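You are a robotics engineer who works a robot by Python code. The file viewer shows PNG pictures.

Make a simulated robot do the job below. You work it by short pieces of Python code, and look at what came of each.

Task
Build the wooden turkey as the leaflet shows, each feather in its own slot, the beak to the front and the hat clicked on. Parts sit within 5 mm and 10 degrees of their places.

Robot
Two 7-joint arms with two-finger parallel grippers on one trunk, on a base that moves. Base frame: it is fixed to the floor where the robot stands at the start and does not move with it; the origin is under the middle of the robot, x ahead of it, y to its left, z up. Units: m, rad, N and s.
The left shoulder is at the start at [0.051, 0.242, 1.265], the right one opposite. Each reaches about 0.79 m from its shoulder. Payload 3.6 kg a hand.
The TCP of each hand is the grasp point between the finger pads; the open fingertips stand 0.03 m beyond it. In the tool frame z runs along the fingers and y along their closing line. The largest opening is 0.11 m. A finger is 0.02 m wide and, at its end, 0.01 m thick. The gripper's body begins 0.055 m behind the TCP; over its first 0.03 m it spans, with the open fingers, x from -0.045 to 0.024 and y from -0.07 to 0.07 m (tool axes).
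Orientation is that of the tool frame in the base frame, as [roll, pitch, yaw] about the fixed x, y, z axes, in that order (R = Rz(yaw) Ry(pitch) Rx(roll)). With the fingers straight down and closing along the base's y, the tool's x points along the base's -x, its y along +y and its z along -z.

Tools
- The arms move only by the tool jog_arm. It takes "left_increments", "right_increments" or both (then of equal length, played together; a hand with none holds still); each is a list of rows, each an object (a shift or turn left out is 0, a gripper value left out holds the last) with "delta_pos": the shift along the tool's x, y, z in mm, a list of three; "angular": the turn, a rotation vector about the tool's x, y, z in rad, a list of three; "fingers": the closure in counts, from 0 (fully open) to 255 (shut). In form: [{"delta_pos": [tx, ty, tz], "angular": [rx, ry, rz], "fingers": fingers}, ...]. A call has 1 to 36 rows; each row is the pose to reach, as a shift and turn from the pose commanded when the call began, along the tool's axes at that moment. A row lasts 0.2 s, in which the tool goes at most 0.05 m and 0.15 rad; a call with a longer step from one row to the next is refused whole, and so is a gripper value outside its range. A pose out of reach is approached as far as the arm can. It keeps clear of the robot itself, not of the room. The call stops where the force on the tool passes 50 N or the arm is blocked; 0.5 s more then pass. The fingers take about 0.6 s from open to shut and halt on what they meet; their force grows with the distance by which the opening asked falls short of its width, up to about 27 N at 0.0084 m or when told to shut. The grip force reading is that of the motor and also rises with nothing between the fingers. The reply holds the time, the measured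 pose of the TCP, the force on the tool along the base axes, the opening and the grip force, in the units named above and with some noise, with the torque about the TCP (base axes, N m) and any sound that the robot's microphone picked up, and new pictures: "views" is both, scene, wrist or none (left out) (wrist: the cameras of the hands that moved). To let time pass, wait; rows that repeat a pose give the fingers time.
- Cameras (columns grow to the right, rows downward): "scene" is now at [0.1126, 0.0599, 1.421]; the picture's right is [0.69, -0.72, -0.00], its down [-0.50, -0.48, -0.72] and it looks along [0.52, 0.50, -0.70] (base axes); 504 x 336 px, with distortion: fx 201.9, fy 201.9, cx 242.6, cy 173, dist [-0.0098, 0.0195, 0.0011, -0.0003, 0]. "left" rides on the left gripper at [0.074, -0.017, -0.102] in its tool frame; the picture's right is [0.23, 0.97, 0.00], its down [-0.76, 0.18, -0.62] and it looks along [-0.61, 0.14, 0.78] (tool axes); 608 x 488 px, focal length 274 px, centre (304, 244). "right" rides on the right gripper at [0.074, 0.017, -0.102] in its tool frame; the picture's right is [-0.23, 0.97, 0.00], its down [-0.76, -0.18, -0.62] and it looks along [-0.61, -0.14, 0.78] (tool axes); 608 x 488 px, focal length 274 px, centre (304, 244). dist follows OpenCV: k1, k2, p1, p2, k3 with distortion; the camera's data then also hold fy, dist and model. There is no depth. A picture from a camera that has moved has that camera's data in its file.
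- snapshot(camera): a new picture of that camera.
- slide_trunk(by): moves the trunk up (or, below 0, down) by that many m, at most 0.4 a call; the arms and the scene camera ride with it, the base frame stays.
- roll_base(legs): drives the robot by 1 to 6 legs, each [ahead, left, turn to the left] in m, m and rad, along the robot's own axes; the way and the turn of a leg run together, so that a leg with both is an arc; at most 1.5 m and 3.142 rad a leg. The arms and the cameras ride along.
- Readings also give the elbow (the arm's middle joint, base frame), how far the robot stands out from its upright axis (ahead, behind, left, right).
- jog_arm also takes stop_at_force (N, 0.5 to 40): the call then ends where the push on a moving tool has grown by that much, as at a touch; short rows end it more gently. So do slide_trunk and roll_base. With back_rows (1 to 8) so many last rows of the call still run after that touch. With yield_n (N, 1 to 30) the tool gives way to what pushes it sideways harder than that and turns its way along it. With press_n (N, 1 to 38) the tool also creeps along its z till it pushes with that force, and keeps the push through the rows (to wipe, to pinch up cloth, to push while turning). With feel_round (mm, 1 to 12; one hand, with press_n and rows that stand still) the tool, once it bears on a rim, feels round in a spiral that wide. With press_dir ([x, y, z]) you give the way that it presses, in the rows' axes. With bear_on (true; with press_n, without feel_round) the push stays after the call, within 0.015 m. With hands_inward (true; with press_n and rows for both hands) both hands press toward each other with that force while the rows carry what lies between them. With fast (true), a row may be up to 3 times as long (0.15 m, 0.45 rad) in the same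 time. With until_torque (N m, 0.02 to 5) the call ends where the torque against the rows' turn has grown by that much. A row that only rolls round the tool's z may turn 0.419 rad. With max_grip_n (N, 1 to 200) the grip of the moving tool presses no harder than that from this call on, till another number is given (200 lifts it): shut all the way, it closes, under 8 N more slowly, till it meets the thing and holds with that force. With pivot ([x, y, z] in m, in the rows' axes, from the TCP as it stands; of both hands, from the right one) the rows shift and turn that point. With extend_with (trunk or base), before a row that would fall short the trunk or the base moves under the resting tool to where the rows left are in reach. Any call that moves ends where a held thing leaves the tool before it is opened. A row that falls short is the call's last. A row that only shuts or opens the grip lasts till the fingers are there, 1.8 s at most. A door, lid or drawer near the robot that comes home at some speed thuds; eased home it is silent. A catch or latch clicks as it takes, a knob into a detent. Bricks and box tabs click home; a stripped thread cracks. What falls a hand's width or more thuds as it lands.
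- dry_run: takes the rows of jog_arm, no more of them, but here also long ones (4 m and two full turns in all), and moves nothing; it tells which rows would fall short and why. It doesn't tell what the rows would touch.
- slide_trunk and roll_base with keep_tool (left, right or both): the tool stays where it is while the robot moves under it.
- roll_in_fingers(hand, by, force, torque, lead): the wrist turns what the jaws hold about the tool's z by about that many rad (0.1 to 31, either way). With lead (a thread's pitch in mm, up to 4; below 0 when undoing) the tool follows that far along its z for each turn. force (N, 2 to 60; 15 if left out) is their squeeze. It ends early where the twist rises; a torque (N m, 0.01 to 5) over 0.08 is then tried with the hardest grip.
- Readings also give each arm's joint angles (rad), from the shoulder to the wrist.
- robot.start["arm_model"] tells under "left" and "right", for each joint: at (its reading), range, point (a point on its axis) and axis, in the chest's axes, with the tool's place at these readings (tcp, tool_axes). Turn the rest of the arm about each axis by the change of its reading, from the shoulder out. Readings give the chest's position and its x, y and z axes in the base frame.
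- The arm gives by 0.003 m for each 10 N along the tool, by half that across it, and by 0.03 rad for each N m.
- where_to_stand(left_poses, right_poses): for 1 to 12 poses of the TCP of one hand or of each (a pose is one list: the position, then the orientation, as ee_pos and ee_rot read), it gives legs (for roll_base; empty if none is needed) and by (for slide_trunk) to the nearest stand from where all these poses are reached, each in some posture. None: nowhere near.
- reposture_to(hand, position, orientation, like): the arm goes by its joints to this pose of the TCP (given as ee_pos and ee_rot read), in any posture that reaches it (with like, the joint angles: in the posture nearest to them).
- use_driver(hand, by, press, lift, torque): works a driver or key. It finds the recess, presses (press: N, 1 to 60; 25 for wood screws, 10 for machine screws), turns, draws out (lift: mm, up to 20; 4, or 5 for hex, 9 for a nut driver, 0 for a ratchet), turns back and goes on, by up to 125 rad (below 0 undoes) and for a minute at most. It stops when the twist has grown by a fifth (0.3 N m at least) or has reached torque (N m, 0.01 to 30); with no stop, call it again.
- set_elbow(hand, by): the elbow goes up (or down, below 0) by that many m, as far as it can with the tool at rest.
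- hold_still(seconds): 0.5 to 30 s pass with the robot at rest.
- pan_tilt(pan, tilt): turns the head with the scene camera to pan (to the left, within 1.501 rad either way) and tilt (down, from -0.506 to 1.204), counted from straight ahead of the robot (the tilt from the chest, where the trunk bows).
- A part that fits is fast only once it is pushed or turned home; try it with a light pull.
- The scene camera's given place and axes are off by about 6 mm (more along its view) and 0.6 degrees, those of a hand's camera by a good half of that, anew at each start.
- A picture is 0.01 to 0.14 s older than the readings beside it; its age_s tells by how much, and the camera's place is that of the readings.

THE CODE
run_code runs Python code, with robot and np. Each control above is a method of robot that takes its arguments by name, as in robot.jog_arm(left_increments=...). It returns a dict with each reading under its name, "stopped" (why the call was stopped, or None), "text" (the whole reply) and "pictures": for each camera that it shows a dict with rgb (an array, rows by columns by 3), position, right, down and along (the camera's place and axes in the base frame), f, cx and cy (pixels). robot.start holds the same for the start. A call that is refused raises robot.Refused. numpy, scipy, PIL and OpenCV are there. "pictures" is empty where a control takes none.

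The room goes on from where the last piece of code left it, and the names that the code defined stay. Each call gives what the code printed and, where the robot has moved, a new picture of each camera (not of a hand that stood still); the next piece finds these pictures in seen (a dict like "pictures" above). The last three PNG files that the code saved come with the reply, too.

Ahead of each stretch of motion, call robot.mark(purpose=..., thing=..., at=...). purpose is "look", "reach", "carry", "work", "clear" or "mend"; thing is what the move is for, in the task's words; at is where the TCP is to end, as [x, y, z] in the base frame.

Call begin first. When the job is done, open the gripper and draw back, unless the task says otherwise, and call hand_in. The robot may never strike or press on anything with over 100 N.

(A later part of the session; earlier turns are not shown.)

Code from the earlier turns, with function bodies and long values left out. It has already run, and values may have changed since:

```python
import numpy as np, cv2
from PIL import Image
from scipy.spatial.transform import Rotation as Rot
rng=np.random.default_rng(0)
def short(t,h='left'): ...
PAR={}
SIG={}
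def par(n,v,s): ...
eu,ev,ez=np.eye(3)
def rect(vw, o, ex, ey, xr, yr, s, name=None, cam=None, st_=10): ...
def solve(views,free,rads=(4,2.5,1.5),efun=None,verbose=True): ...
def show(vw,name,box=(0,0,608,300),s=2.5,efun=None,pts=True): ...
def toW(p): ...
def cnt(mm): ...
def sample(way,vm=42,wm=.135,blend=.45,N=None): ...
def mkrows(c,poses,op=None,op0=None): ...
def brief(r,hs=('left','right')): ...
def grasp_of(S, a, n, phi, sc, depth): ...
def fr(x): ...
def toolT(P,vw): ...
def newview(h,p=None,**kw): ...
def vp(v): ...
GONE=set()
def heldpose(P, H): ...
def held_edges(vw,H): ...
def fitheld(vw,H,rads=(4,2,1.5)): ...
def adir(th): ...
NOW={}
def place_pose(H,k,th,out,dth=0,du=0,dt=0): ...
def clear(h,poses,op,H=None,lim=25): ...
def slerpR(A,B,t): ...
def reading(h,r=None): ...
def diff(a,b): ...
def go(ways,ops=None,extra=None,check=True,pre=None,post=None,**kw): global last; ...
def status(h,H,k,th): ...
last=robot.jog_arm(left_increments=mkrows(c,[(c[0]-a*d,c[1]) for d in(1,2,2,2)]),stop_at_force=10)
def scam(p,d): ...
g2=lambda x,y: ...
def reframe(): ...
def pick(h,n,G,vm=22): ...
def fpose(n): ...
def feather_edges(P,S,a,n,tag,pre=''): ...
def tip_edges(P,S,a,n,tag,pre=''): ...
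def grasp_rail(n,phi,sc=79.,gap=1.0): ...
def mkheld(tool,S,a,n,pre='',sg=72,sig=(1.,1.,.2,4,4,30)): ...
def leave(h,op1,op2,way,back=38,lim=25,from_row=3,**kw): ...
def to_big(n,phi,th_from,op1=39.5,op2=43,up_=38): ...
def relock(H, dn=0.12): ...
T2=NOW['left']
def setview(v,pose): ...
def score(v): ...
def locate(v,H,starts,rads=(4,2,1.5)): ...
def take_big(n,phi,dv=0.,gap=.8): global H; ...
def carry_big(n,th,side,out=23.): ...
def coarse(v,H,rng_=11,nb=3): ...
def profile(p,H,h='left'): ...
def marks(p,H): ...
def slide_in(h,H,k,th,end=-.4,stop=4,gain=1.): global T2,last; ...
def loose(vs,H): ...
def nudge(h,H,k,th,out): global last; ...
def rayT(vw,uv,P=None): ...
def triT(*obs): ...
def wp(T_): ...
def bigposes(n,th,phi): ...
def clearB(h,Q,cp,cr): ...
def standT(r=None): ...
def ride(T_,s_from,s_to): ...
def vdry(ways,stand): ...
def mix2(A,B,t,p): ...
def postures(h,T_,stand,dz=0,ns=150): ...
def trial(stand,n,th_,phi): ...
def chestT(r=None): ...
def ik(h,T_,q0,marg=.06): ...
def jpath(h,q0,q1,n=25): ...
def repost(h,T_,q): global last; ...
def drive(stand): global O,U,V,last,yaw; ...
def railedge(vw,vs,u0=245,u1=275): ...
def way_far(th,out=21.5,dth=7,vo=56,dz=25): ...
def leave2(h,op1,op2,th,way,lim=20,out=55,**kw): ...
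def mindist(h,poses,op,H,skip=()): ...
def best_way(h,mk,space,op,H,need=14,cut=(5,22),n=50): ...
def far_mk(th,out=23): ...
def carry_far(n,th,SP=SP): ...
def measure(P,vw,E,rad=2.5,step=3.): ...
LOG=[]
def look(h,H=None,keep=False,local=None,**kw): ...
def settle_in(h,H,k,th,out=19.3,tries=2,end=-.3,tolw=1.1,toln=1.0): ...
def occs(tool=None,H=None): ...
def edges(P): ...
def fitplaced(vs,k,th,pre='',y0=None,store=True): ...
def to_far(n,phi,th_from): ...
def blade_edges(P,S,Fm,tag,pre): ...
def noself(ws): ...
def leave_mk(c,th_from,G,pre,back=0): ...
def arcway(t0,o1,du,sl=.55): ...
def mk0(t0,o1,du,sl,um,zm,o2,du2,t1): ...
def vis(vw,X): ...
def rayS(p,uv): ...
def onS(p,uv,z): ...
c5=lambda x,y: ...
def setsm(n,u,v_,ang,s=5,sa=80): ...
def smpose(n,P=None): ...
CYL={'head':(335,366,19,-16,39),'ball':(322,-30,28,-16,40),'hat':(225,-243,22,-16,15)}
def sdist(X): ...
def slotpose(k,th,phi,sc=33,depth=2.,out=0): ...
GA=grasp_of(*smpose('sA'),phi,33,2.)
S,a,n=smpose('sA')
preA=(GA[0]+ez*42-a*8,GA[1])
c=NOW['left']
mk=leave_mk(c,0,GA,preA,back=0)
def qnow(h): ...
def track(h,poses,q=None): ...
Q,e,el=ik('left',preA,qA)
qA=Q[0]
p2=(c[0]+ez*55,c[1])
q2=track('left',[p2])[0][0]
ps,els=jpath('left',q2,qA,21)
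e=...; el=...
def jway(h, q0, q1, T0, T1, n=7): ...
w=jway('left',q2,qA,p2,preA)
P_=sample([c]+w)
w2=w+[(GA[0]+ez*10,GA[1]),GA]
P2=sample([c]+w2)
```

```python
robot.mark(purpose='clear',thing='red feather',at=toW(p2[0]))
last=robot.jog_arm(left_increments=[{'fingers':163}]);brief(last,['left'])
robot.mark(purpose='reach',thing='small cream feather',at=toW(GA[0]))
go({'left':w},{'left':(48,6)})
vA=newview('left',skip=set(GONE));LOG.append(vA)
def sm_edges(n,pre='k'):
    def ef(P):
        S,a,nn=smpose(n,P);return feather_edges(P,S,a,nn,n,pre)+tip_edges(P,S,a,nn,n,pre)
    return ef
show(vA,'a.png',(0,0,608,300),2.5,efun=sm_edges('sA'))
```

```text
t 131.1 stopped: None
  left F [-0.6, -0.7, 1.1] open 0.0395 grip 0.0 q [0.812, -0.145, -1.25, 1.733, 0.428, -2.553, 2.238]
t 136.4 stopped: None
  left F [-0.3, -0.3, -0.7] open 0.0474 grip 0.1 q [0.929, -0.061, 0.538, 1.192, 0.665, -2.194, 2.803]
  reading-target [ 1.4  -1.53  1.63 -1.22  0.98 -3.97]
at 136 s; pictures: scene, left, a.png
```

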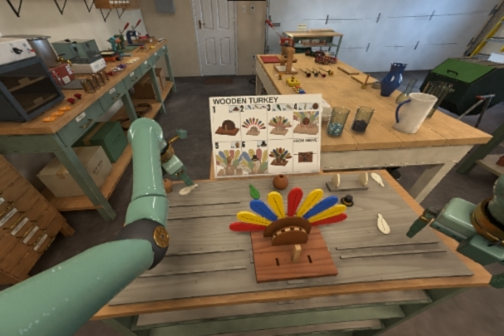

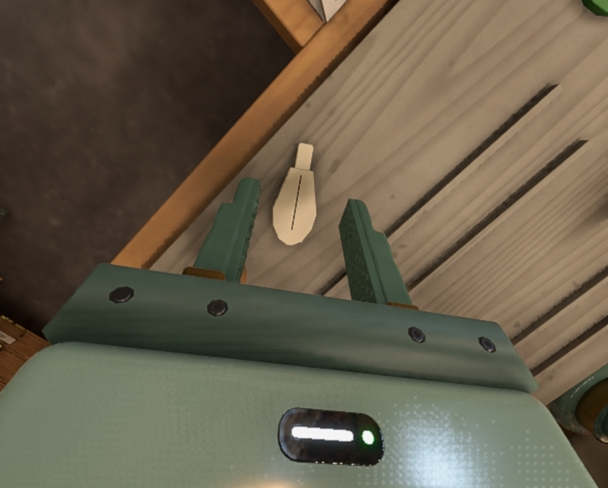

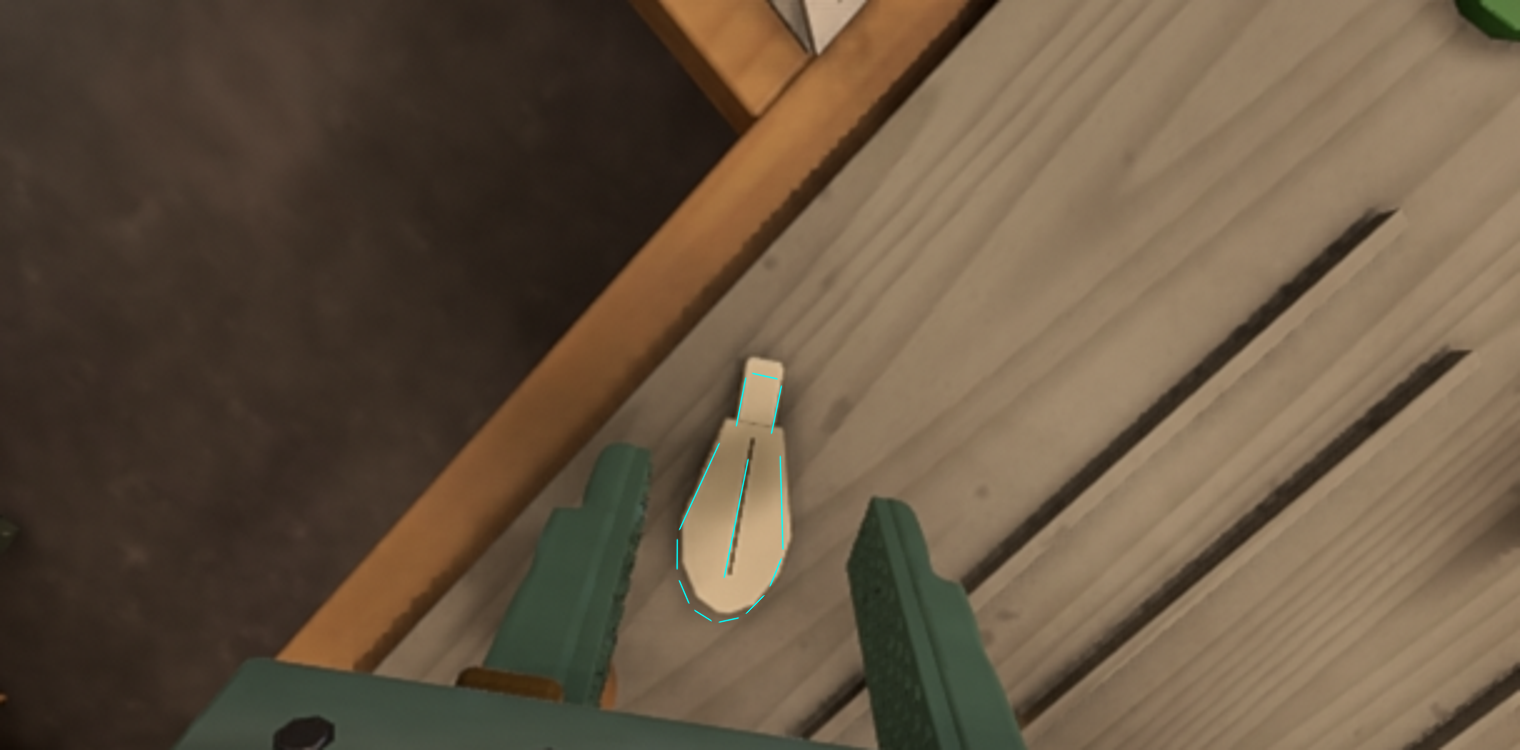

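```python
NOW['left']=toolT(PAR,vA)
vA['tags']=None;vA['occ']=[]
PAR['sAu']+=2.2;PAR['sAv']-=3.2
fr_=['sAu','sAv','sAa'];solve([vA],fr_,rads=(6,3),efun=sm_edges('sA'))
sh=['kql','ksw0','kw1','ksm','kLb','kwm']
sd=solve([vA],fr_+sh,rads=(2.5,1.5,1.5),efun=sm_edges('sA'));print({k:(round(PAR[k],2),round(sd[k],2)) for k in fr_+sh})
S,a,n=smpose('sA');im=rect(vA,S+ez*2.5,np.cross(a,n),a,(-25,25),(-22,62),11,st_=5)
show(vA,'b.png',(230,130,380,260),7,efun=sm_edges('sA'));Image.fromarray(im).save('a.png')
print('head ball edge ray',[ (lambda o,d:(o+d*(14-o[2])/d[2]).round(1))(*rayT(vA,uv)) for uv in [(246,276),(245,270),(244,282)]])
```

```text
n, med|r|: [(70, 0.31)]
n, med|r|: [(71, 0.08)]
{'sAu': (347.83, np.float64(0.16)), 'sAv': (282.0, np.float64(0.23)), 'sAa': (2185.31, np.float64(2.0)), 'kql': (16.85, np.float64(0.26)), 'ksw0': (16.05, np.float64(0.21)), 'kw1': (31.5, np.float64(0.26)), 'ksm': (29.59, np.float64(0.84)), 'kLb': (56.03, np.float64(0.33)), 'kwm': (32.11, np.float64(0.31))}
head ball edge ray [array([327.3, 357.7,  14. ]), array([330.7, 354.9,  14. ]), array([325.4, 361.9,  14. ])]
at 136 s; pictures: b.png, a.png
```

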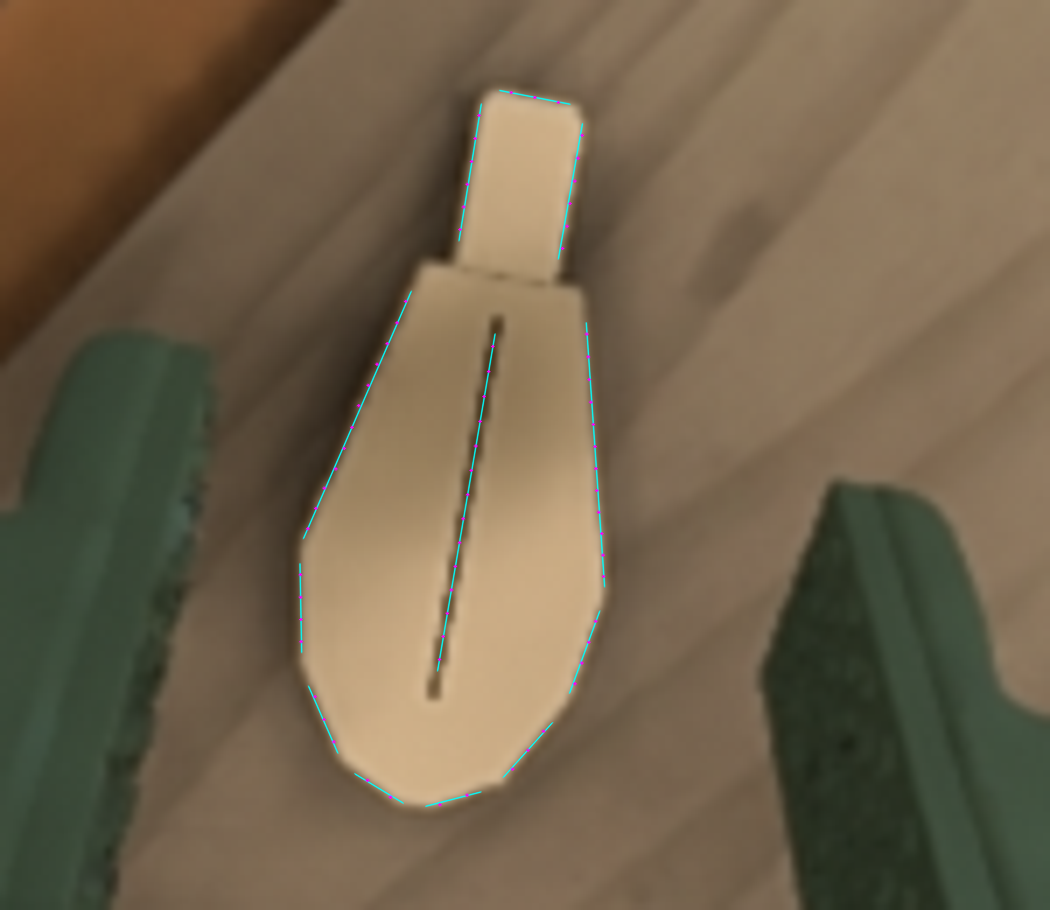

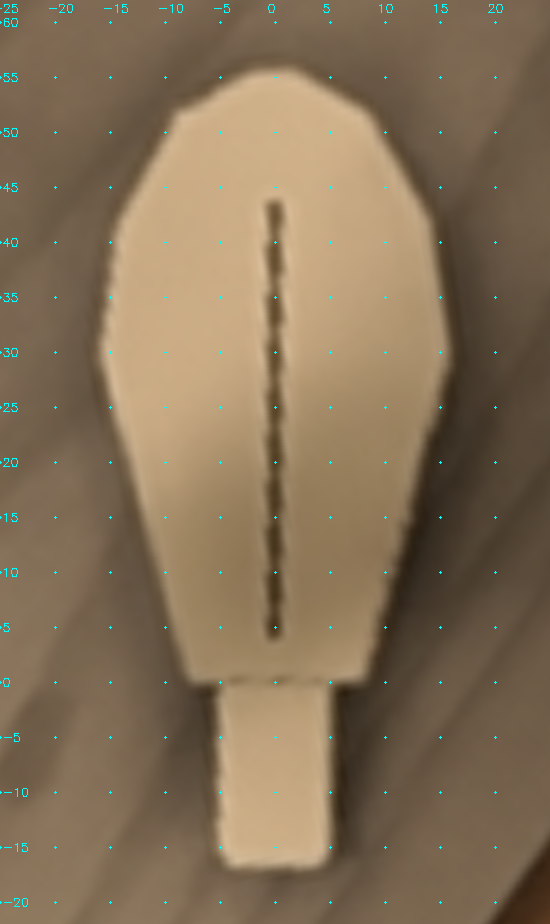

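```python
PAR['kv0']=3.85;PAR['kv1']=43.8;PAR['ksm']=29.3
for k in('head','headball','peg'): CYL[k]=(338,367)+CYL[k][2:]
def touch_down(h,G,nm,lo=-2.4,stop=2.5):
    global last
    c=NOW[h];dz=c[0][2]-G[0][2];ps=sample([c,(G[0]+ez*12,G[1]),(G[0]+ez*4,G[1])],vm=14)+[(G[0]+ez*z,G[1]) for z in np.arange(3,lo-.01,-.6)]
    rows=mkrows(c,ps);t=robot.dry_run(**{h+'_increments':rows})['text'];assert 'every row' in t,t
    last=robot.jog_arm(**{h+'_increments':rows},stop_at_force=stop);brief(last,[h]);print('reading-G',diff(reading(h),G))
    NOW[h]=reading(h)
def see_small(h,n,pre='k'):
    # the tool pose against the lying feather
    v=newview(h,skip=set(GONE));setview(v,reading(h));v['occ']=[];v['tags']=None
    for i,k in enumerate(vp(v)): SIG[k]=(PAR[k],2.5 if i<3 else 2.)
    sd=solve([v],vp(v),rads=(5,2.5,1.5,1.5),efun=sm_edges(n,pre));LOG.append(v);T_=toolT(PAR,v)
    S,a,nn=smpose(n);cr=T_[0]+T_[1]@np.array([-10,0,30]);print('deep corner (s,w,above mat)',((cr-S)@np.stack([a,np.cross(nn,a),nn],1)+[0,0,2.5]).round(2),'+-',np.round([sd[k] for k in vp(v)[:3]],2),'vs reading',diff(T_,reading(h)));return v,T_
GA=grasp_of(*smpose('sA'),21.5,32.5,2.5);clear('left',sample([NOW['left'],(GA[0]+ez*12,GA[1]),GA],vm=5),48)
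robot.mark(purpose='reach',thing='small cream feather',at=toW(GA[0]))
touch_down('left',GA,'sA')
v,T_=see_small('left','sA');show(v,'a.png',(200,60,420,280),4.5,efun=sm_edges('sA'))
```

```text
clear: finger-mat 0.0@10, finger-headball 7.9@10, finger-sA 8.3@9, finger-head 10.8@10, finger-peg 15.4@10, body-peg 16.9@10, body-head 23.6@10 / 11
t 140.8 stopped: stopped in row 15 (left hand): the force on the tool changed by as much as was asked; the commanded pose now lies on the row's line, as far along as the tool got
  left F [-0.2, 1.1, 1.3] open 0.0474 grip 0.1 q [0.846, -0.038, 0.51, 1.157, 0.628, -2.023, 2.744]
reading-G [-1.28  0.43 -1.25  1.06 -1.07  6.13]
n, med|r|: [(86, 0.11)]
deep corner (s,w,above mat) [31.96  0.42 -0.61] +- [0.08 0.07 0.2 ] vs reading [ 1.22 -1.17  0.64  0.28  0.26  0.81]
at 141 s; pictures: scene, left, a.png
```

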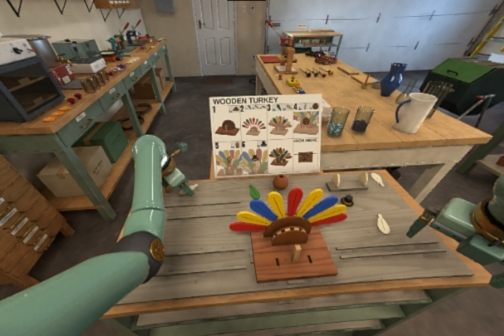

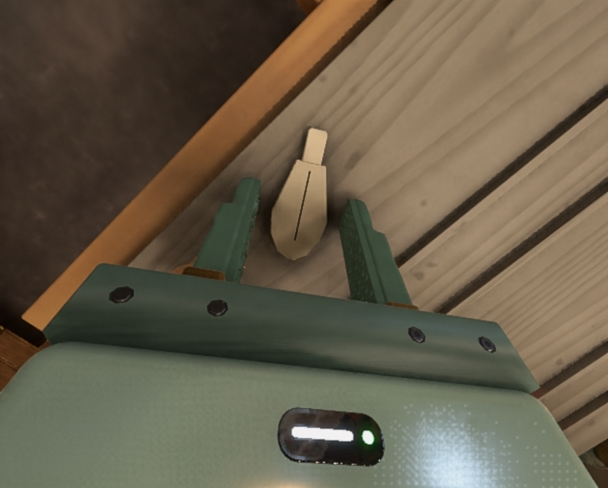

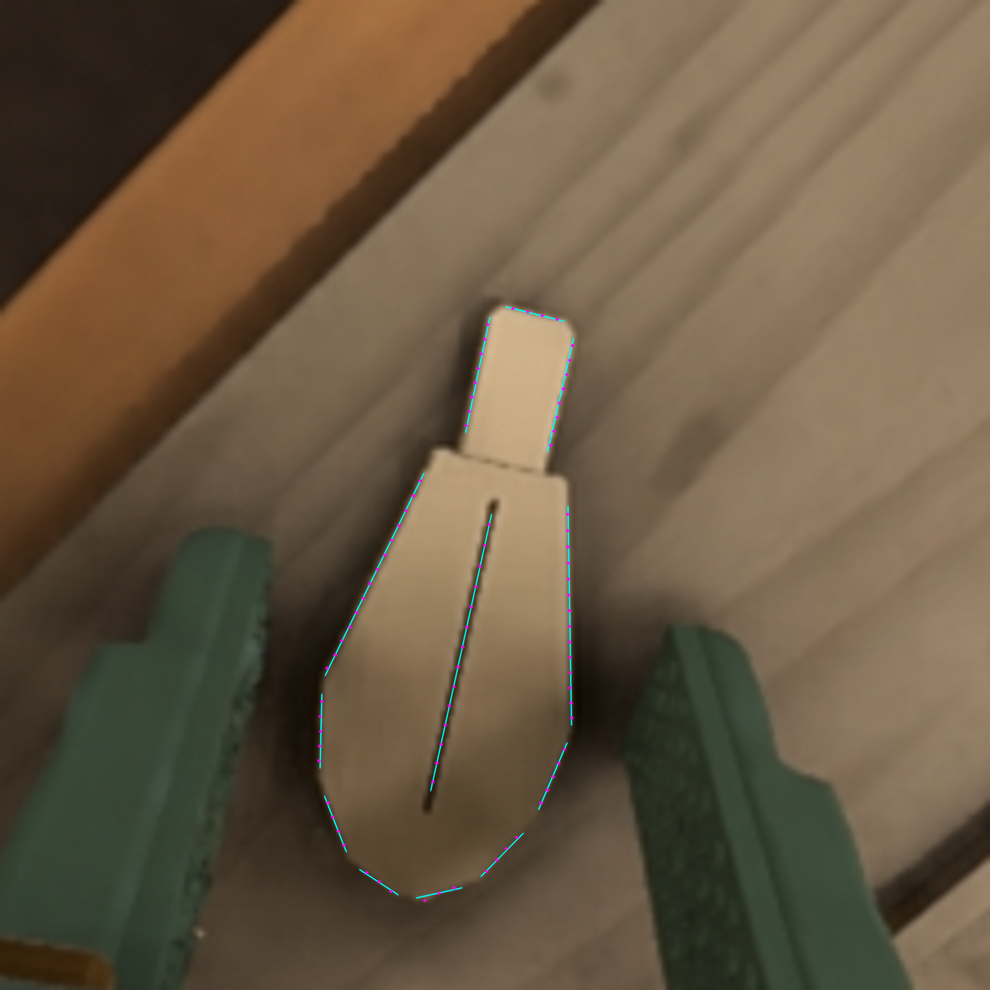

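```python
NOW['left']=T_;c=NOW['left'];Gc=(c[0]+ez*.4,c[1])
rows=mkrows(c,[Gc]);rows[0]['fingers']=255;rows+=[dict(rows[0])]
last=robot.jog_arm(left_increments=rows);brief(last,['left']);NOW['left']=Gc
H=mkheld(Gc,*smpose('sA'),pre='k',sg=29.3,sig=(1.,1.,.4,4,4,30));GONE.add('sA')
v=newview('left',skip=set(GONE));setview(v,Gc);fitheld(v,H);LOG.append(v)
Sx,Fx=heldpose(PAR,H);print('phi',np.degrees(np.arctan2(-Fx[2,0],-Fx[2,2])),'corner',((np.array([-10,0,30])-Sx)@Fx).round(2))
show(dict(v,M=v['Mh']),'a.png',(200,60,420,280),4.5,efun=held_edges(v,H))
T1=place_pose(H,'f',60,24);clear('left',[place_pose(H,'f',60,o) for o in(24,12,0)],32,H);print(mindist('left',[place_pose(H,'f',60,0)],38,None))
```

```text
t 141.5 stopped: None
  left F [-0.1, 0.1, 0.3] open 0.0302 grip 26.9 q [0.848, -0.038, 0.513, 1.157, 0.628, -2.028, 2.745]
n, med|r|: [(65, 0.13)]
in hand (a,w,n mm; roll,pitch,yaw mrad): [-0.54 -0.1   0.55 -0.04  0.79  3.72] +- [0.06 0.05 0.2  3.95 3.96 1.71]
phi 21.418754470962508 corner [32.5   0.51 -3.26]
clear: held-arcf -4.0@2, body-base 3.7@2, body-mat 12.9@2, finger-arcf 15.9@2, held-arcb 19.1@0, finger-b+72 22.3@0, finger-b+54 22.3@0, finger-b+36 22.3@2, held-b+72 23.1@0, held-b+54 23.1@0, finger-arcb 23.1@2, held-b+36 24.0@2 / 3
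3.654410858142896
at 142 s; pictures: scene, left, a.png
```

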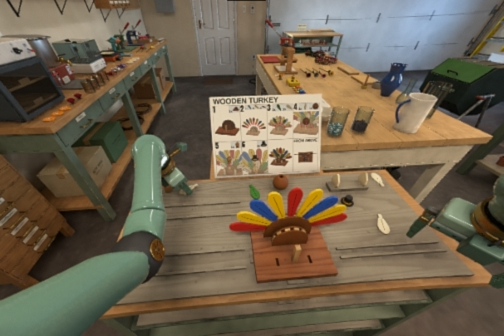

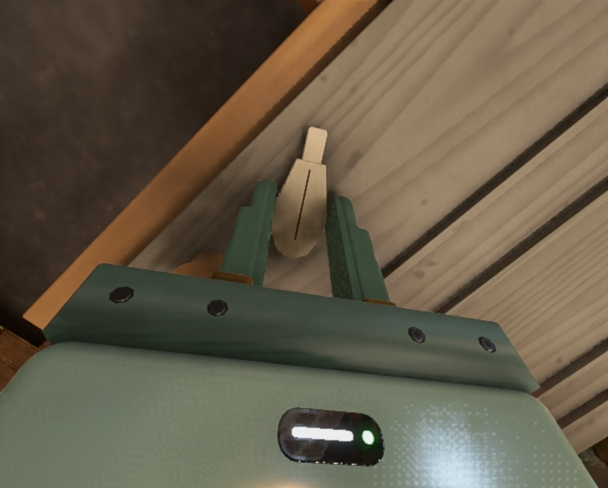

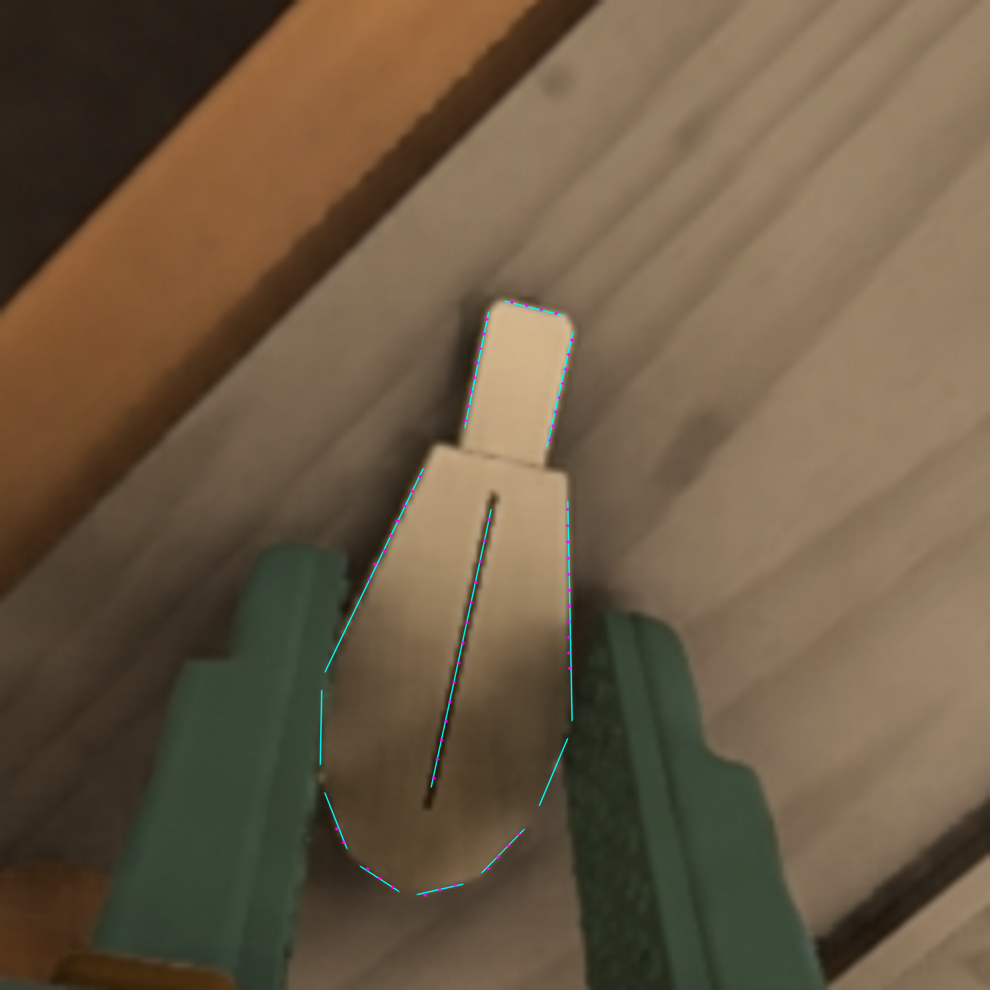

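```python
c=NOW['left'];T1=place_pose(H,'f',60,25)
up1=(c[0]+ez*50,c[1]);q1=track('left',[up1])[0][0]
Q,e,el=ik('left',T1,[0.24,0.24,-1.1,2.0,-0.62,-1.42,2.7]);print(Q.round(2),e,el.round(0));q60=Q[0]
via=place_pose(H,'f',60,55);via=(via[0]-eu*35,via[1]);Q,e,el=ik('left',via,q60);print(Q.round(2),e,el.round(0));qv=Q[0]
w=jway('left',q1,qv,up1,via)+[T1]
for p_,R_ in w: print(p_.round(0),R_[:,2].round(2),R_[:,0].round(2))
clear('left',sample([c]+w,vm=10,wm=.05)[5:],32,H)
P_=sample([c]+w);print(len(P_),robot.dry_run(left_increments=mkrows(c,P_))['text'])
P_=sample([c]+w+[place_pose(H,'f',60,0)]);print(len(P_),robot.dry_run(left_increments=mkrows(c,P_))['text'])
for q,e,el in track('left',P_)[::2]: print(q.round(2),round(e,4),el.round(0))
```

```text
[[ 0.21  0.28 -1.1   2.05 -0.6  -1.43  2.68]] [0.] [[-155.  435.   53.]]
[[ 0.12  0.33 -1.13  2.2  -0.64 -1.5   2.67]] [0.] [[-177.  459.   54.]]
[328. 309.  65.] [ 0.21 -0.3  -0.93] [ 0.54 -0.76  0.37]
[329. 346.  73.] [ 0.37  0.07 -0.93] [ 0.51 -0.85  0.13]
[321. 343.  91.] [ 0.55  0.32 -0.77] [ 0.43 -0.9  -0.07]
[295. 301. 102.] [ 0.74  0.39 -0.55] [ 0.3  -0.92 -0.25]
[238. 235. 100.] [ 0.9   0.26 -0.35] [ 0.11 -0.92 -0.38]
[147. 167.  90.] [ 0.97 -0.01 -0.23] [-0.12 -0.88 -0.46]
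[ 27. 118.  86.] [ 0.93 -0.32 -0.18] [-0.37 -0.81 -0.46]
[62. 92. 71.] [ 0.93 -0.32 -0.18] [-0.37 -0.81 -0.46]
clear: finger-b+72 -2.5@48, held-b+72 -2.5@49, finger-b+54 -2.4@49, cam-b+54 -2.3@34, cam-b+36 -2.3@34, held-b+54 -0.6@49, held-arcf 8.2@60, held-peg 8.4@5, wrist-b+54 9.0@36, cam-b+18 11.3@35, cam-b+72 11.9@36, finger-peg 12.1@6, body-b+54 12.4@41, held-head 15.0@3, body-b+72 16.6@40, finger-head 16.7@4, held-headball 17.1@2, finger-headball 18.4@7, held-arcb 19.1@60, finger-b+36 23.0@60, body-b+36 23.2@42, wrist-b+72 23.5@35 / 61
21 left hand would fall short: row 19 (row 19: the arm would meet the robot's body; short by 0.017 m and 0.052 rad; another posture of the arm reaches the last pose; with extend_with the robot looks for a place from which the rows are in reach)
21 every row is in reach
[ 0.88 -0.06  0.53  1.19  0.64 -2.1   2.78] 0.0 [  7. 321. 154.]
[ 0.86 -0.06  0.43  1.33  0.53 -2.16  2.8 ] 0.0 [  3. 317. 151.]
[ 0.77 -0.02  0.25  1.43  0.39 -2.07  2.78] 0.0 [-12. 329. 132.]
[ 0.67  0.02  0.06  1.54  0.24 -1.99  2.76] 0.0 [-30. 344. 113.]
[ 0.57  0.07 -0.14  1.66  0.1  -1.9   2.74] 0.0 [-51. 362.  95.]
[ 0.47  0.14 -0.35  1.78 -0.05 -1.82  2.73] 0.0 [-75. 383.  79.]
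[ 0.38  0.21 -0.58  1.9  -0.19 -1.74  2.73] 0.0 [-99. 406.  68.]
[ 0.3   0.27 -0.8   2.02 -0.34 -1.68  2.73] 0.0 [-123.  429.   61.]
[ 0.23  0.33 -1.01  2.13 -0.46 -1.62  2.73] 0.0 [-143.  449.   58.]
[ 0.23  0.33 -1.17  2.13 -0.56 -1.54  2.74] 0.0 [-147.  450.   58.]
[ 0.29  0.24 -1.18  1.95 -0.57 -1.49  2.78] 0.0 [-136.  417.   56.]
at 142 s; pictures: scene
```

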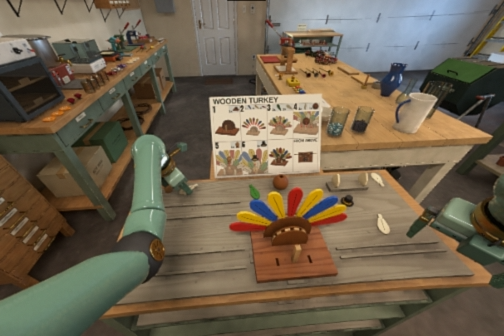

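```python
from scipy.optimize import minimize
def opt_way(h,mk,x0,sc,op,H,need=14,cut=(25,22),it=250,skip=()):
    c=NOW[h]
    def ev_(x):
        w=mk(*x);P_=sample([c]+w,vm=14,wm=.06)
        keep=[p for p in P_ if np.linalg.norm(p[0]-c[0])>cut[0] and np.linalg.norm(p[0]-w[-1][0])>cut[1]]
        m=mindist(h,keep,op,H,skip);L=sum(np.linalg.norm(a[0]-b[0]) for a,b in zip([c]+P_,P_));return max(0,need-m)*30+L,m,L,w
    x=np.array(x0,float);best=ev_(x);hist=[(best,x)];s=1.
    for i in range(it):
        y=x+rng.normal(size=len(x))*np.array(sc)*s*(rng.random(len(x))<.5);r=ev_(y)
        if r[0]<best[0]: best,x=r,y;hist.append((r,y))
        if i%15==14: s*=.8
    for r,y in hist[::-1][:6]:
        t=robot.dry_run(**{h+'_increments':mkrows(c,sample([c]+r[3]))})['text']
        if 'every row' in t and r[1]>need-4: print('path clear %.1f length %.0f'%r[1:3],np.round(y,2));return r[3]
        print('  no: %.1f'%r[1],np.round(y,2),short(t,h))
    raise RuntimeError('no path')
import time;t0=time.time()
def mk(u1,v1,z1,s1,u2,v2,z2,s2):
    return [(c[0]+ez*40,c[1]),(np.array([u1,v1,z1]),slerpR(c[1],T1[1],s1)),(np.array([u2,v2,z2]),slerpR(c[1],T1[1],s2)),(T1[0]+adir(60)*14-eu*4,T1[1]),T1]
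w=opt_way('left',mk,[220,290,85,.3,65,215,95,.8],[20,15,12,.08,12,15,10,.08],32,H,need=16,it=50)
clear('left',sample([c]+w,vm=10,wm=.05)[4:],32,H);print(time.time()-t0)
for q,e,el in track('left',sample([c]+w))[::2]: print(q.round(2),round(e,4),el.round(0))
```

```text
path clear 16.0 length 439 [193.65 276.21  88.39   0.24  62.22 220.94  83.98   0.59]
clear: held-arcf 8.2@45, held-b+72 15.7@30, held-arcb 19.1@45, finger-b+54 20.2@38, finger-b+72 22.3@45, finger-b+36 23.0@45, held-b+54 23.1@45 / 46
9.080592393875122
[ 0.87 -0.06  0.53  1.19  0.64 -2.1   2.78] 0.0 [  7. 321. 154.]
[ 0.69 -0.24  0.48  1.69  0.65 -2.3   2.74] 0.0 [-51. 278. 120.]
[ 0.41 -0.32  0.26  2.09  0.59 -2.27  2.62] 0.0 [-130.  269.   83.]
[ 0.12 -0.23 -0.03  2.32  0.44 -2.04  2.53] 0.0 [-204.  310.   54.]
[-0.09 -0.06 -0.33  2.43  0.16 -1.77  2.5 ] 0.0 [-254.  373.   45.]
[-0.14  0.1  -0.58  2.41 -0.16 -1.56  2.52] 0.0 [-263.  418.   47.]
[-0.08  0.18 -0.76  2.3  -0.41 -1.42  2.53] 0.0 [-241.  434.   47.]
[ 0.02  0.22 -0.9   2.16 -0.61 -1.32  2.53] 0.0 [-211.  437.   47.]
[ 0.09  0.2  -0.97  2.05 -0.7  -1.27  2.54] 0.0 [-194.  425.   46.]
at 142 s; pictures: scene
```

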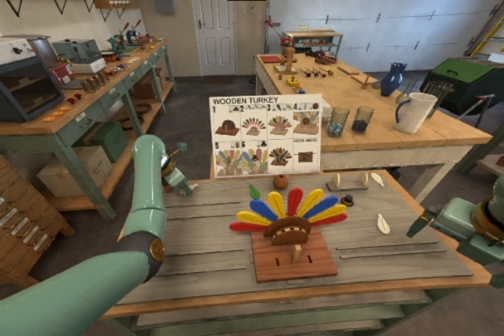

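```python
robot.mark(purpose='carry',thing='small cream feather',at=toW(place_pose(H,'f',60,0)[0]))
go({'left':w})
v=look('left',H);q=status('left',H,'f',60);show(v,'a.png',(60,0,560,290),3,efun=lambda P:edges(P)+held_edges(v,H)(P))
```

```text
t 145.0 stopped: None
  left F [1.0, 0.2, -0.2] open 0.0295 grip 27.3 q [-0.073, 0.202, -0.773, 2.316, -0.389, -1.456, 2.56]
  >> left hand out of reach, approached as far as the arm can: row 14 (row 14: the arm would meet the robot's body; short by 0.021 m and 0.14 rad)
  reading-target [  -5.42   72.32    9.92 -179.53  280.71  177.78]
n, med|r|: [(63, 0.24)]
in hand (a,w,n mm; roll,pitch,yaw mrad): [-0.63 -0.12  0.68 -0.32  0.3  13.41] +- [0.07 0.06 0.22 3.96 3.97 1.89]
score 119 view offset [-1.16 -0.28 -1.19 -3.43 -0.71 -0.68] +- [0.09 0.09 0.07]
  vs readings [-0.56 -0.25 -1.41]
quill end (out,w,n): [74.76 28.82  3.94] shoulder: [91.3  31.94  4.7 ] axis tilt mrad [185.1  44.9] roll 324.3
at 145 s; pictures: scene, left, a.png
```

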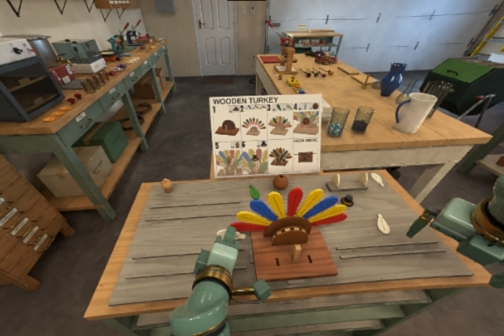

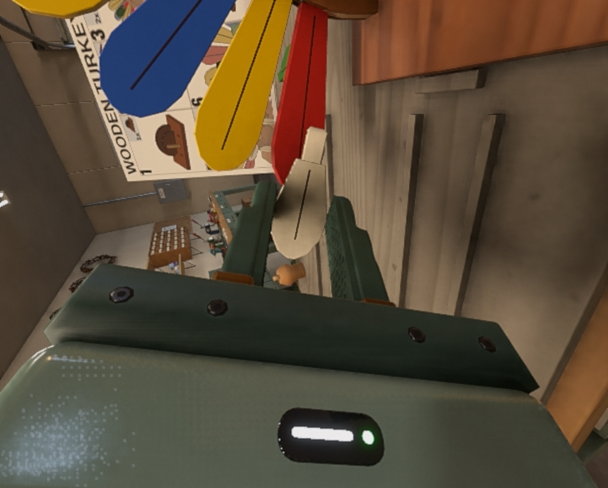

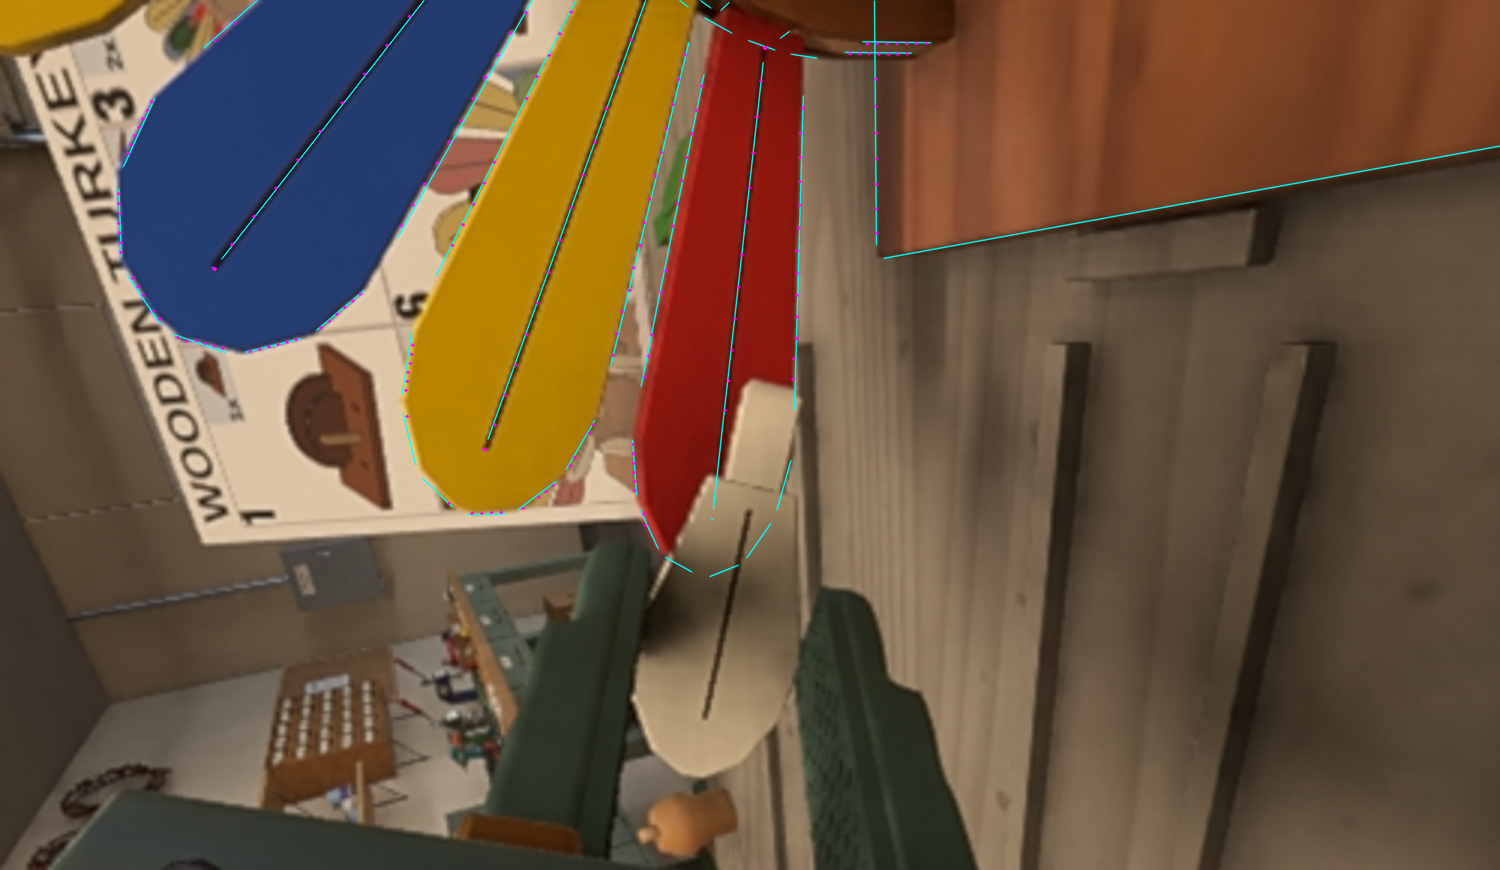

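```python
print(last['text'])
c=NOW['left'];print(c[0].round(1),T1[0].round(1),standT())
for w in([T1],[(T1[0]+adir(60)*14-eu*4,T1[1]),T1],[T1,place_pose(H,'f',60,0)]):
    P_=sample([c]+w,vm=30,wm=.1);print(len(P_),robot.dry_run(left_increments=mkrows(c,P_))['text']);clear('left',sample([c]+w,vm=8,wm=.04),32,H)
```

```text
time: 145.0
left_ee_pos: [0.3152, 0.5526, 0.9902]
left_ee_rot: [-1.984, 0.212, -1.481]
left_contact_force: [1.0, 0.2, -0.2]
left_torque: [0.03, 0.0, 0.01]
left_opening: 0.0295
left_grip_force: 27.3
left_joint angles: [-0.073, 0.202, -0.773, 2.316, -0.389, -1.456, 2.56]
left_elbow: [-0.0617, 0.6892, 0.956]
left hand out of reach, approached as far as the arm can: row 14 (row 14: the arm would meet the robot's body; short by 0.021 m and 0.14 rad)
right_ee_pos: [0.4014, 0.1261, 1.0597]
right_ee_rot: [3.142, -0.261, -0.54]
right_contact_force: [-0.2, -0.3, -0.4]
right_torque: [0.0, -0.03, 0.0]
right_opening: 0.1102
right_grip_force: 0.1
right_joint angles: [1.503, 1.196, -1.47, 2.169, 1.866, -1.93, -0.887]
right_elbow: [0.2019, -0.0899, 1.2479]
left joints allow a turn about the tool's z of: [0.0, -0.524]
trunk travel left (down, up): [-0.379, 0.384]
robot x, y, heading: [-0.0511, 0.4043, 0.12]
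stands out: [0.469, 0.323, 0.36, 0.588]
chest position: [-0.0202, 0.4091, 1.2669]
chest axes: [[0.9892, 0.1189, -0.086], [-0.1193, 0.9929, 0.0], [0.0854, 0.0103, 0.9963]]
head pan, tilt: [0.201, 0.719]
[ 56.9 164.2  79.3] [61.7 92.4 71.3] (np.float64(-338.83883000446394), np.float64(173.45115404790891), np.float64(-16.60063544285992))
6 every row is in reach
clear: held-arcf 8.0@10, held-arcb 19.2@10, finger-b+54 20.5@3, finger-b+72 22.3@10, finger-b+36 23.0@10, held-b+54 23.1@7, held-b+72 23.2@10 / 11
6 left hand would fall short: row 1, 2, 3, 4 (row 1: the arm would meet the robot's body; short by 0.007 m and 0.052 rad; another posture of the arm reaches the last pose; with extend_with the robot looks for a place from which the rows are in reach)
clear: held-arcf 8.0@12, held-arcb 19.2@12, finger-b+54 22.3@3, finger-b+72 22.3@12, finger-b+36 23.0@12, held-b+72 23.2@12, held-b+54 23.2@12 / 13
6 every row is in reach
clear: held-arcf -4.0@11, body-base 4.3@13, body-mat 13.3@13, finger-arcf 15.8@13, held-arcb 19.1@13, finger-b+54 20.6@3, finger-b+72 22.1@13, finger-b+36 22.2@13, finger-arcb 23.0@13, held-b+72 23.1@13, held-b+54 23.1@13, held-b+36 24.0@13 / 14
at 145 s; pictures: scene
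```

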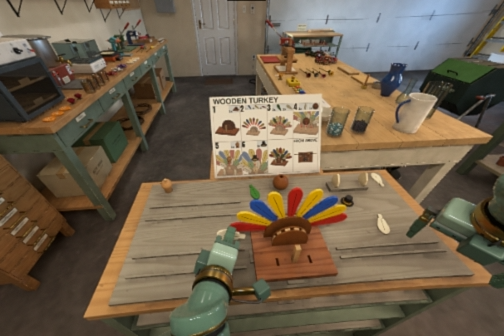

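```python
c_old=Gc
def mk_old(u1,v1,z1,s1,u2,v2,z2,s2):
    return [(c_old[0]+ez*40,c_old[1]),(np.array([u1,v1,z1]),slerpR(c_old[1],T1[1],s1)),(np.array([u2,v2,z2]),slerpR(c_old[1],T1[1],s2)),(T1[0]+adir(60)*14-eu*4,T1[1]),T1]
Po=sample([c_old]+mk_old(193.65,276.21,88.39,0.24,62.22,220.94,83.98,0.59));print(len(Po))
for i in range(11,len(Po)): print(i+1,diff(c,Po[i]))
print("left joints allow",last["left joints allow a turn about the tool's z of"])
```

```text
17
12 [ -3.82 -15.97  -2.69  53.55 -85.72 -59.44]
13 [-2.92  3.64 -1.73 -7.75 10.16  1.92]
14 [ -2.15  23.3   -0.77 -69.03 106.03  63.28]
15 [  -1.38   42.95    0.18 -130.31  201.9   124.66]
16 [  -0.95   58.57    1.21 -177.45  275.64  171.88]
17 [  -4.72   71.83    8.   -182.53  283.59  176.97]
left joints allow [0.0, -0.524]
at 145 s; pictures: none, as the robot has not moved
```

```python
t_=.66;Tm=(c[0]+(T1[0]-c[0])*t_,slerpR(c[1],T1[1],t_))
ov=(c[1].T@(Tm[0]-c[0]),c[1].T@Tm[1]);Tov=(Po[13][0]+Po[13][1]@ov[0],Po[13][1]@ov[1]);clear('left',[Tm],32,H);clear('left',[Tov],32,H)
go({'left':[Tm]},vm=30,wm=.1)
v=look('left',H);q=status('left',H,'f',60)
```

```text
clear: finger-b+54 21.2@0, held-b+54 23.1@0, held-arcb 23.9@0, held-b+72 24.0@0 / 1
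clear: held-arcf 9.7@0, held-arcb 20.7@0, finger-b+72 23.7@0, finger-b+54 24.2@0, held-b+72 24.8@0, held-b+54 24.9@0 / 1
t 146.2 stopped: None
  left F [0.2, -0.3, 0.5] open 0.0295 grip 26.4 q [0.056, 0.225, -0.929, 2.142, -0.583, -1.354, 2.562]
  reading-target [ 2.02 -1.    2.4   8.12 -5.48 -5.65]
n, med|r|: [(62, 0.21)]
in hand (a,w,n mm; roll,pitch,yaw mrad): [-0.56 -0.16  0.75 -0.72  0.48 10.99] +- [0.07 0.06 0.22 3.95 3.96 1.78]
score 140 view offset [-2.13  0.55 -1.6  -3.7   0.01  2.56] +- [0.09 0.05 0.05]
  vs readings [-1.77  0.41 -2.09]
quill end (out,w,n): [29.86 10.14  0.38] shoulder: [46.67 11.2   0.5 ] axis tilt mrad [62.9  6.6] roll 108.7
at 146 s; pictures: scene, left
```

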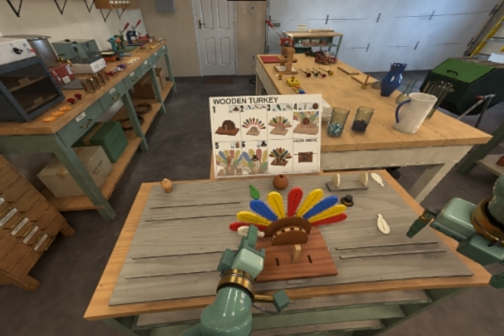

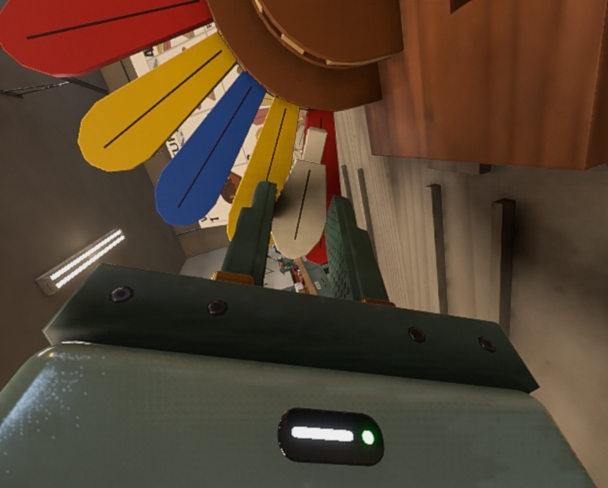

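```python
T1=place_pose(H,'f',60,21);go({'left':[T1]},vm=20,wm=.08)
v=look('left',H);print(diff(NOW['left'],T1));q=status('left',H,'f',60);show(v,'a.png',(190,30,450,270),5,efun=lambda P:edges(P)+held_edges(v,H)(P))
```

```text
t 147.3 stopped: None
  left F [-0.1, 0.2, -1.1] open 0.0295 grip 27.0 q [0.126, 0.211, -1.002, 2.044, -0.661, -1.325, 2.564]
  reading-target [-0.58 -0.02  3.4   0.33  5.66  1.47]
n, med|r|: [(62, 0.19)]
in hand (a,w,n mm; roll,pitch,yaw mrad): [ 0.53  0.08 -0.67 -0.18  1.59 10.25] +- [0.08 0.05 0.22 3.96 3.97 1.9 ]
score 135 view offset [-2.46 -0.44 -1.62 -1.58  1.42  0.79] +- [0.07 0.04 0.04]
  vs readings [-1.76 -0.11 -1.89]
[-0.42  0.64  0.88  0.78  6.34  2.92]
quill end (out,w,n): [ 6.21  0.07 -0.92] shoulder: [23.06  0.04 -0.95] axis tilt mrad [-1.5 -1.8] roll 7.5
at 147 s; pictures: scene, left, a.png
```

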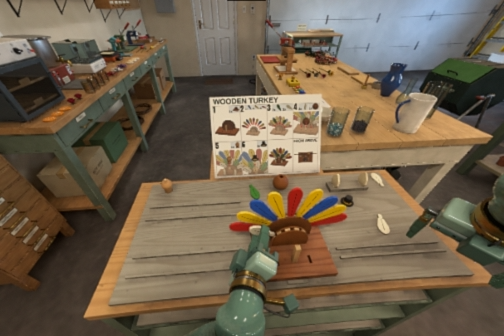

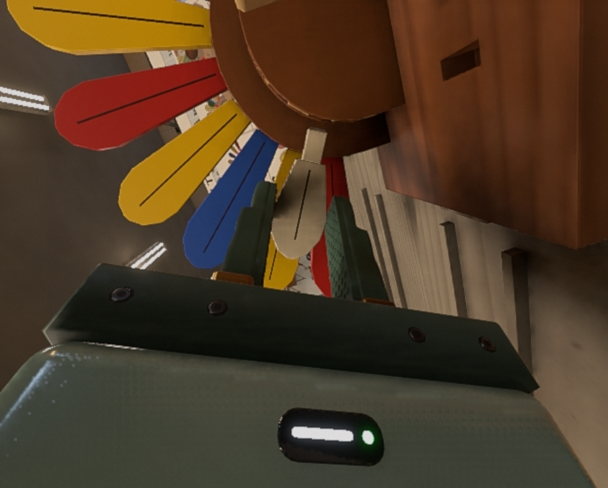

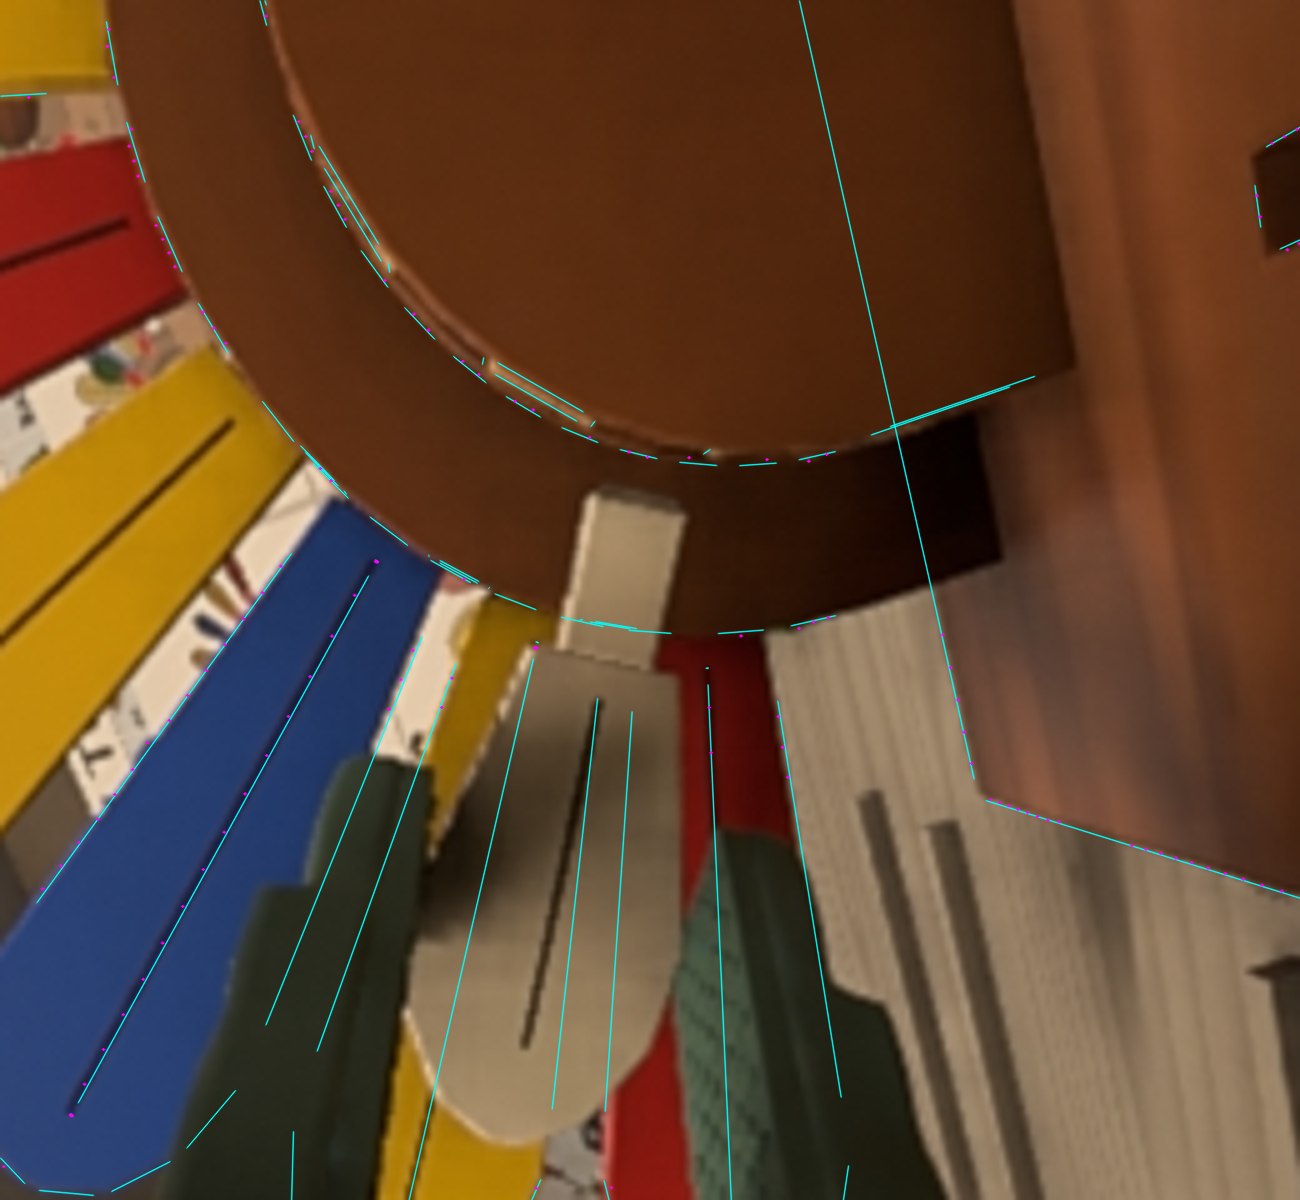

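```python
par('h2',.45,.04);fitheld(v,H);q=status('left',H,'f',60)
if abs(q[1])<1 and abs(q[2])<.8: v,q=slide_in('left',H,'f',60,end=-.3,gain=.8)
show(v,'a.png',(190,30,450,270),5,efun=lambda P:edges(P))
```

```text
n, med|r|: [(58, 0.19)]
in hand (a,w,n mm; roll,pitch,yaw mrad): [-0.06 -0.1   0.45 -0.9   1.33 10.81] +- [0.1  0.04 0.04 3.95 3.97 1.86]
quill end (out,w,n): [ 5.62 -0.14  0.19] shoulder: [22.47 -0.15  0.16] axis tilt mrad [-1.  -1.5] roll 6.8
quill end (out,w,n): [ 5.62 -0.14  0.19] shoulder: [22.47 -0.15  0.16] axis tilt mrad [-1.  -1.5] roll 6.8
t 149.9 stopped: None
  left F [0.4, 0.6, 0.1] open 0.0295 grip 27.0 q [0.14, 0.159, -1.014, 1.957, -0.702, -1.306, 2.592]
  F (a,w,n): [ 0.4  0.1 -0.6]
n, med|r|: [(43, 0.21)]
in hand (a,w,n mm; roll,pitch,yaw mrad): [-0.22 -0.14  0.45 -0.75 -0.27  6.52] +- [0.1  0.04 0.04 3.95 3.99 3.24]
score 177 view offset [-1.98 -1.39 -1.78 -0.13  3.58  3.69] +- [0.04 0.03 0.03]
  vs readings [-1.53 -0.9  -1.55]
quill end (out,w,n): [-16.9    0.51   0.31] shoulder: [-0.05  0.39  0.34] axis tilt mrad [-7.2  2.2] roll 9.9
at 150 s; pictures: scene, left, a.png
```

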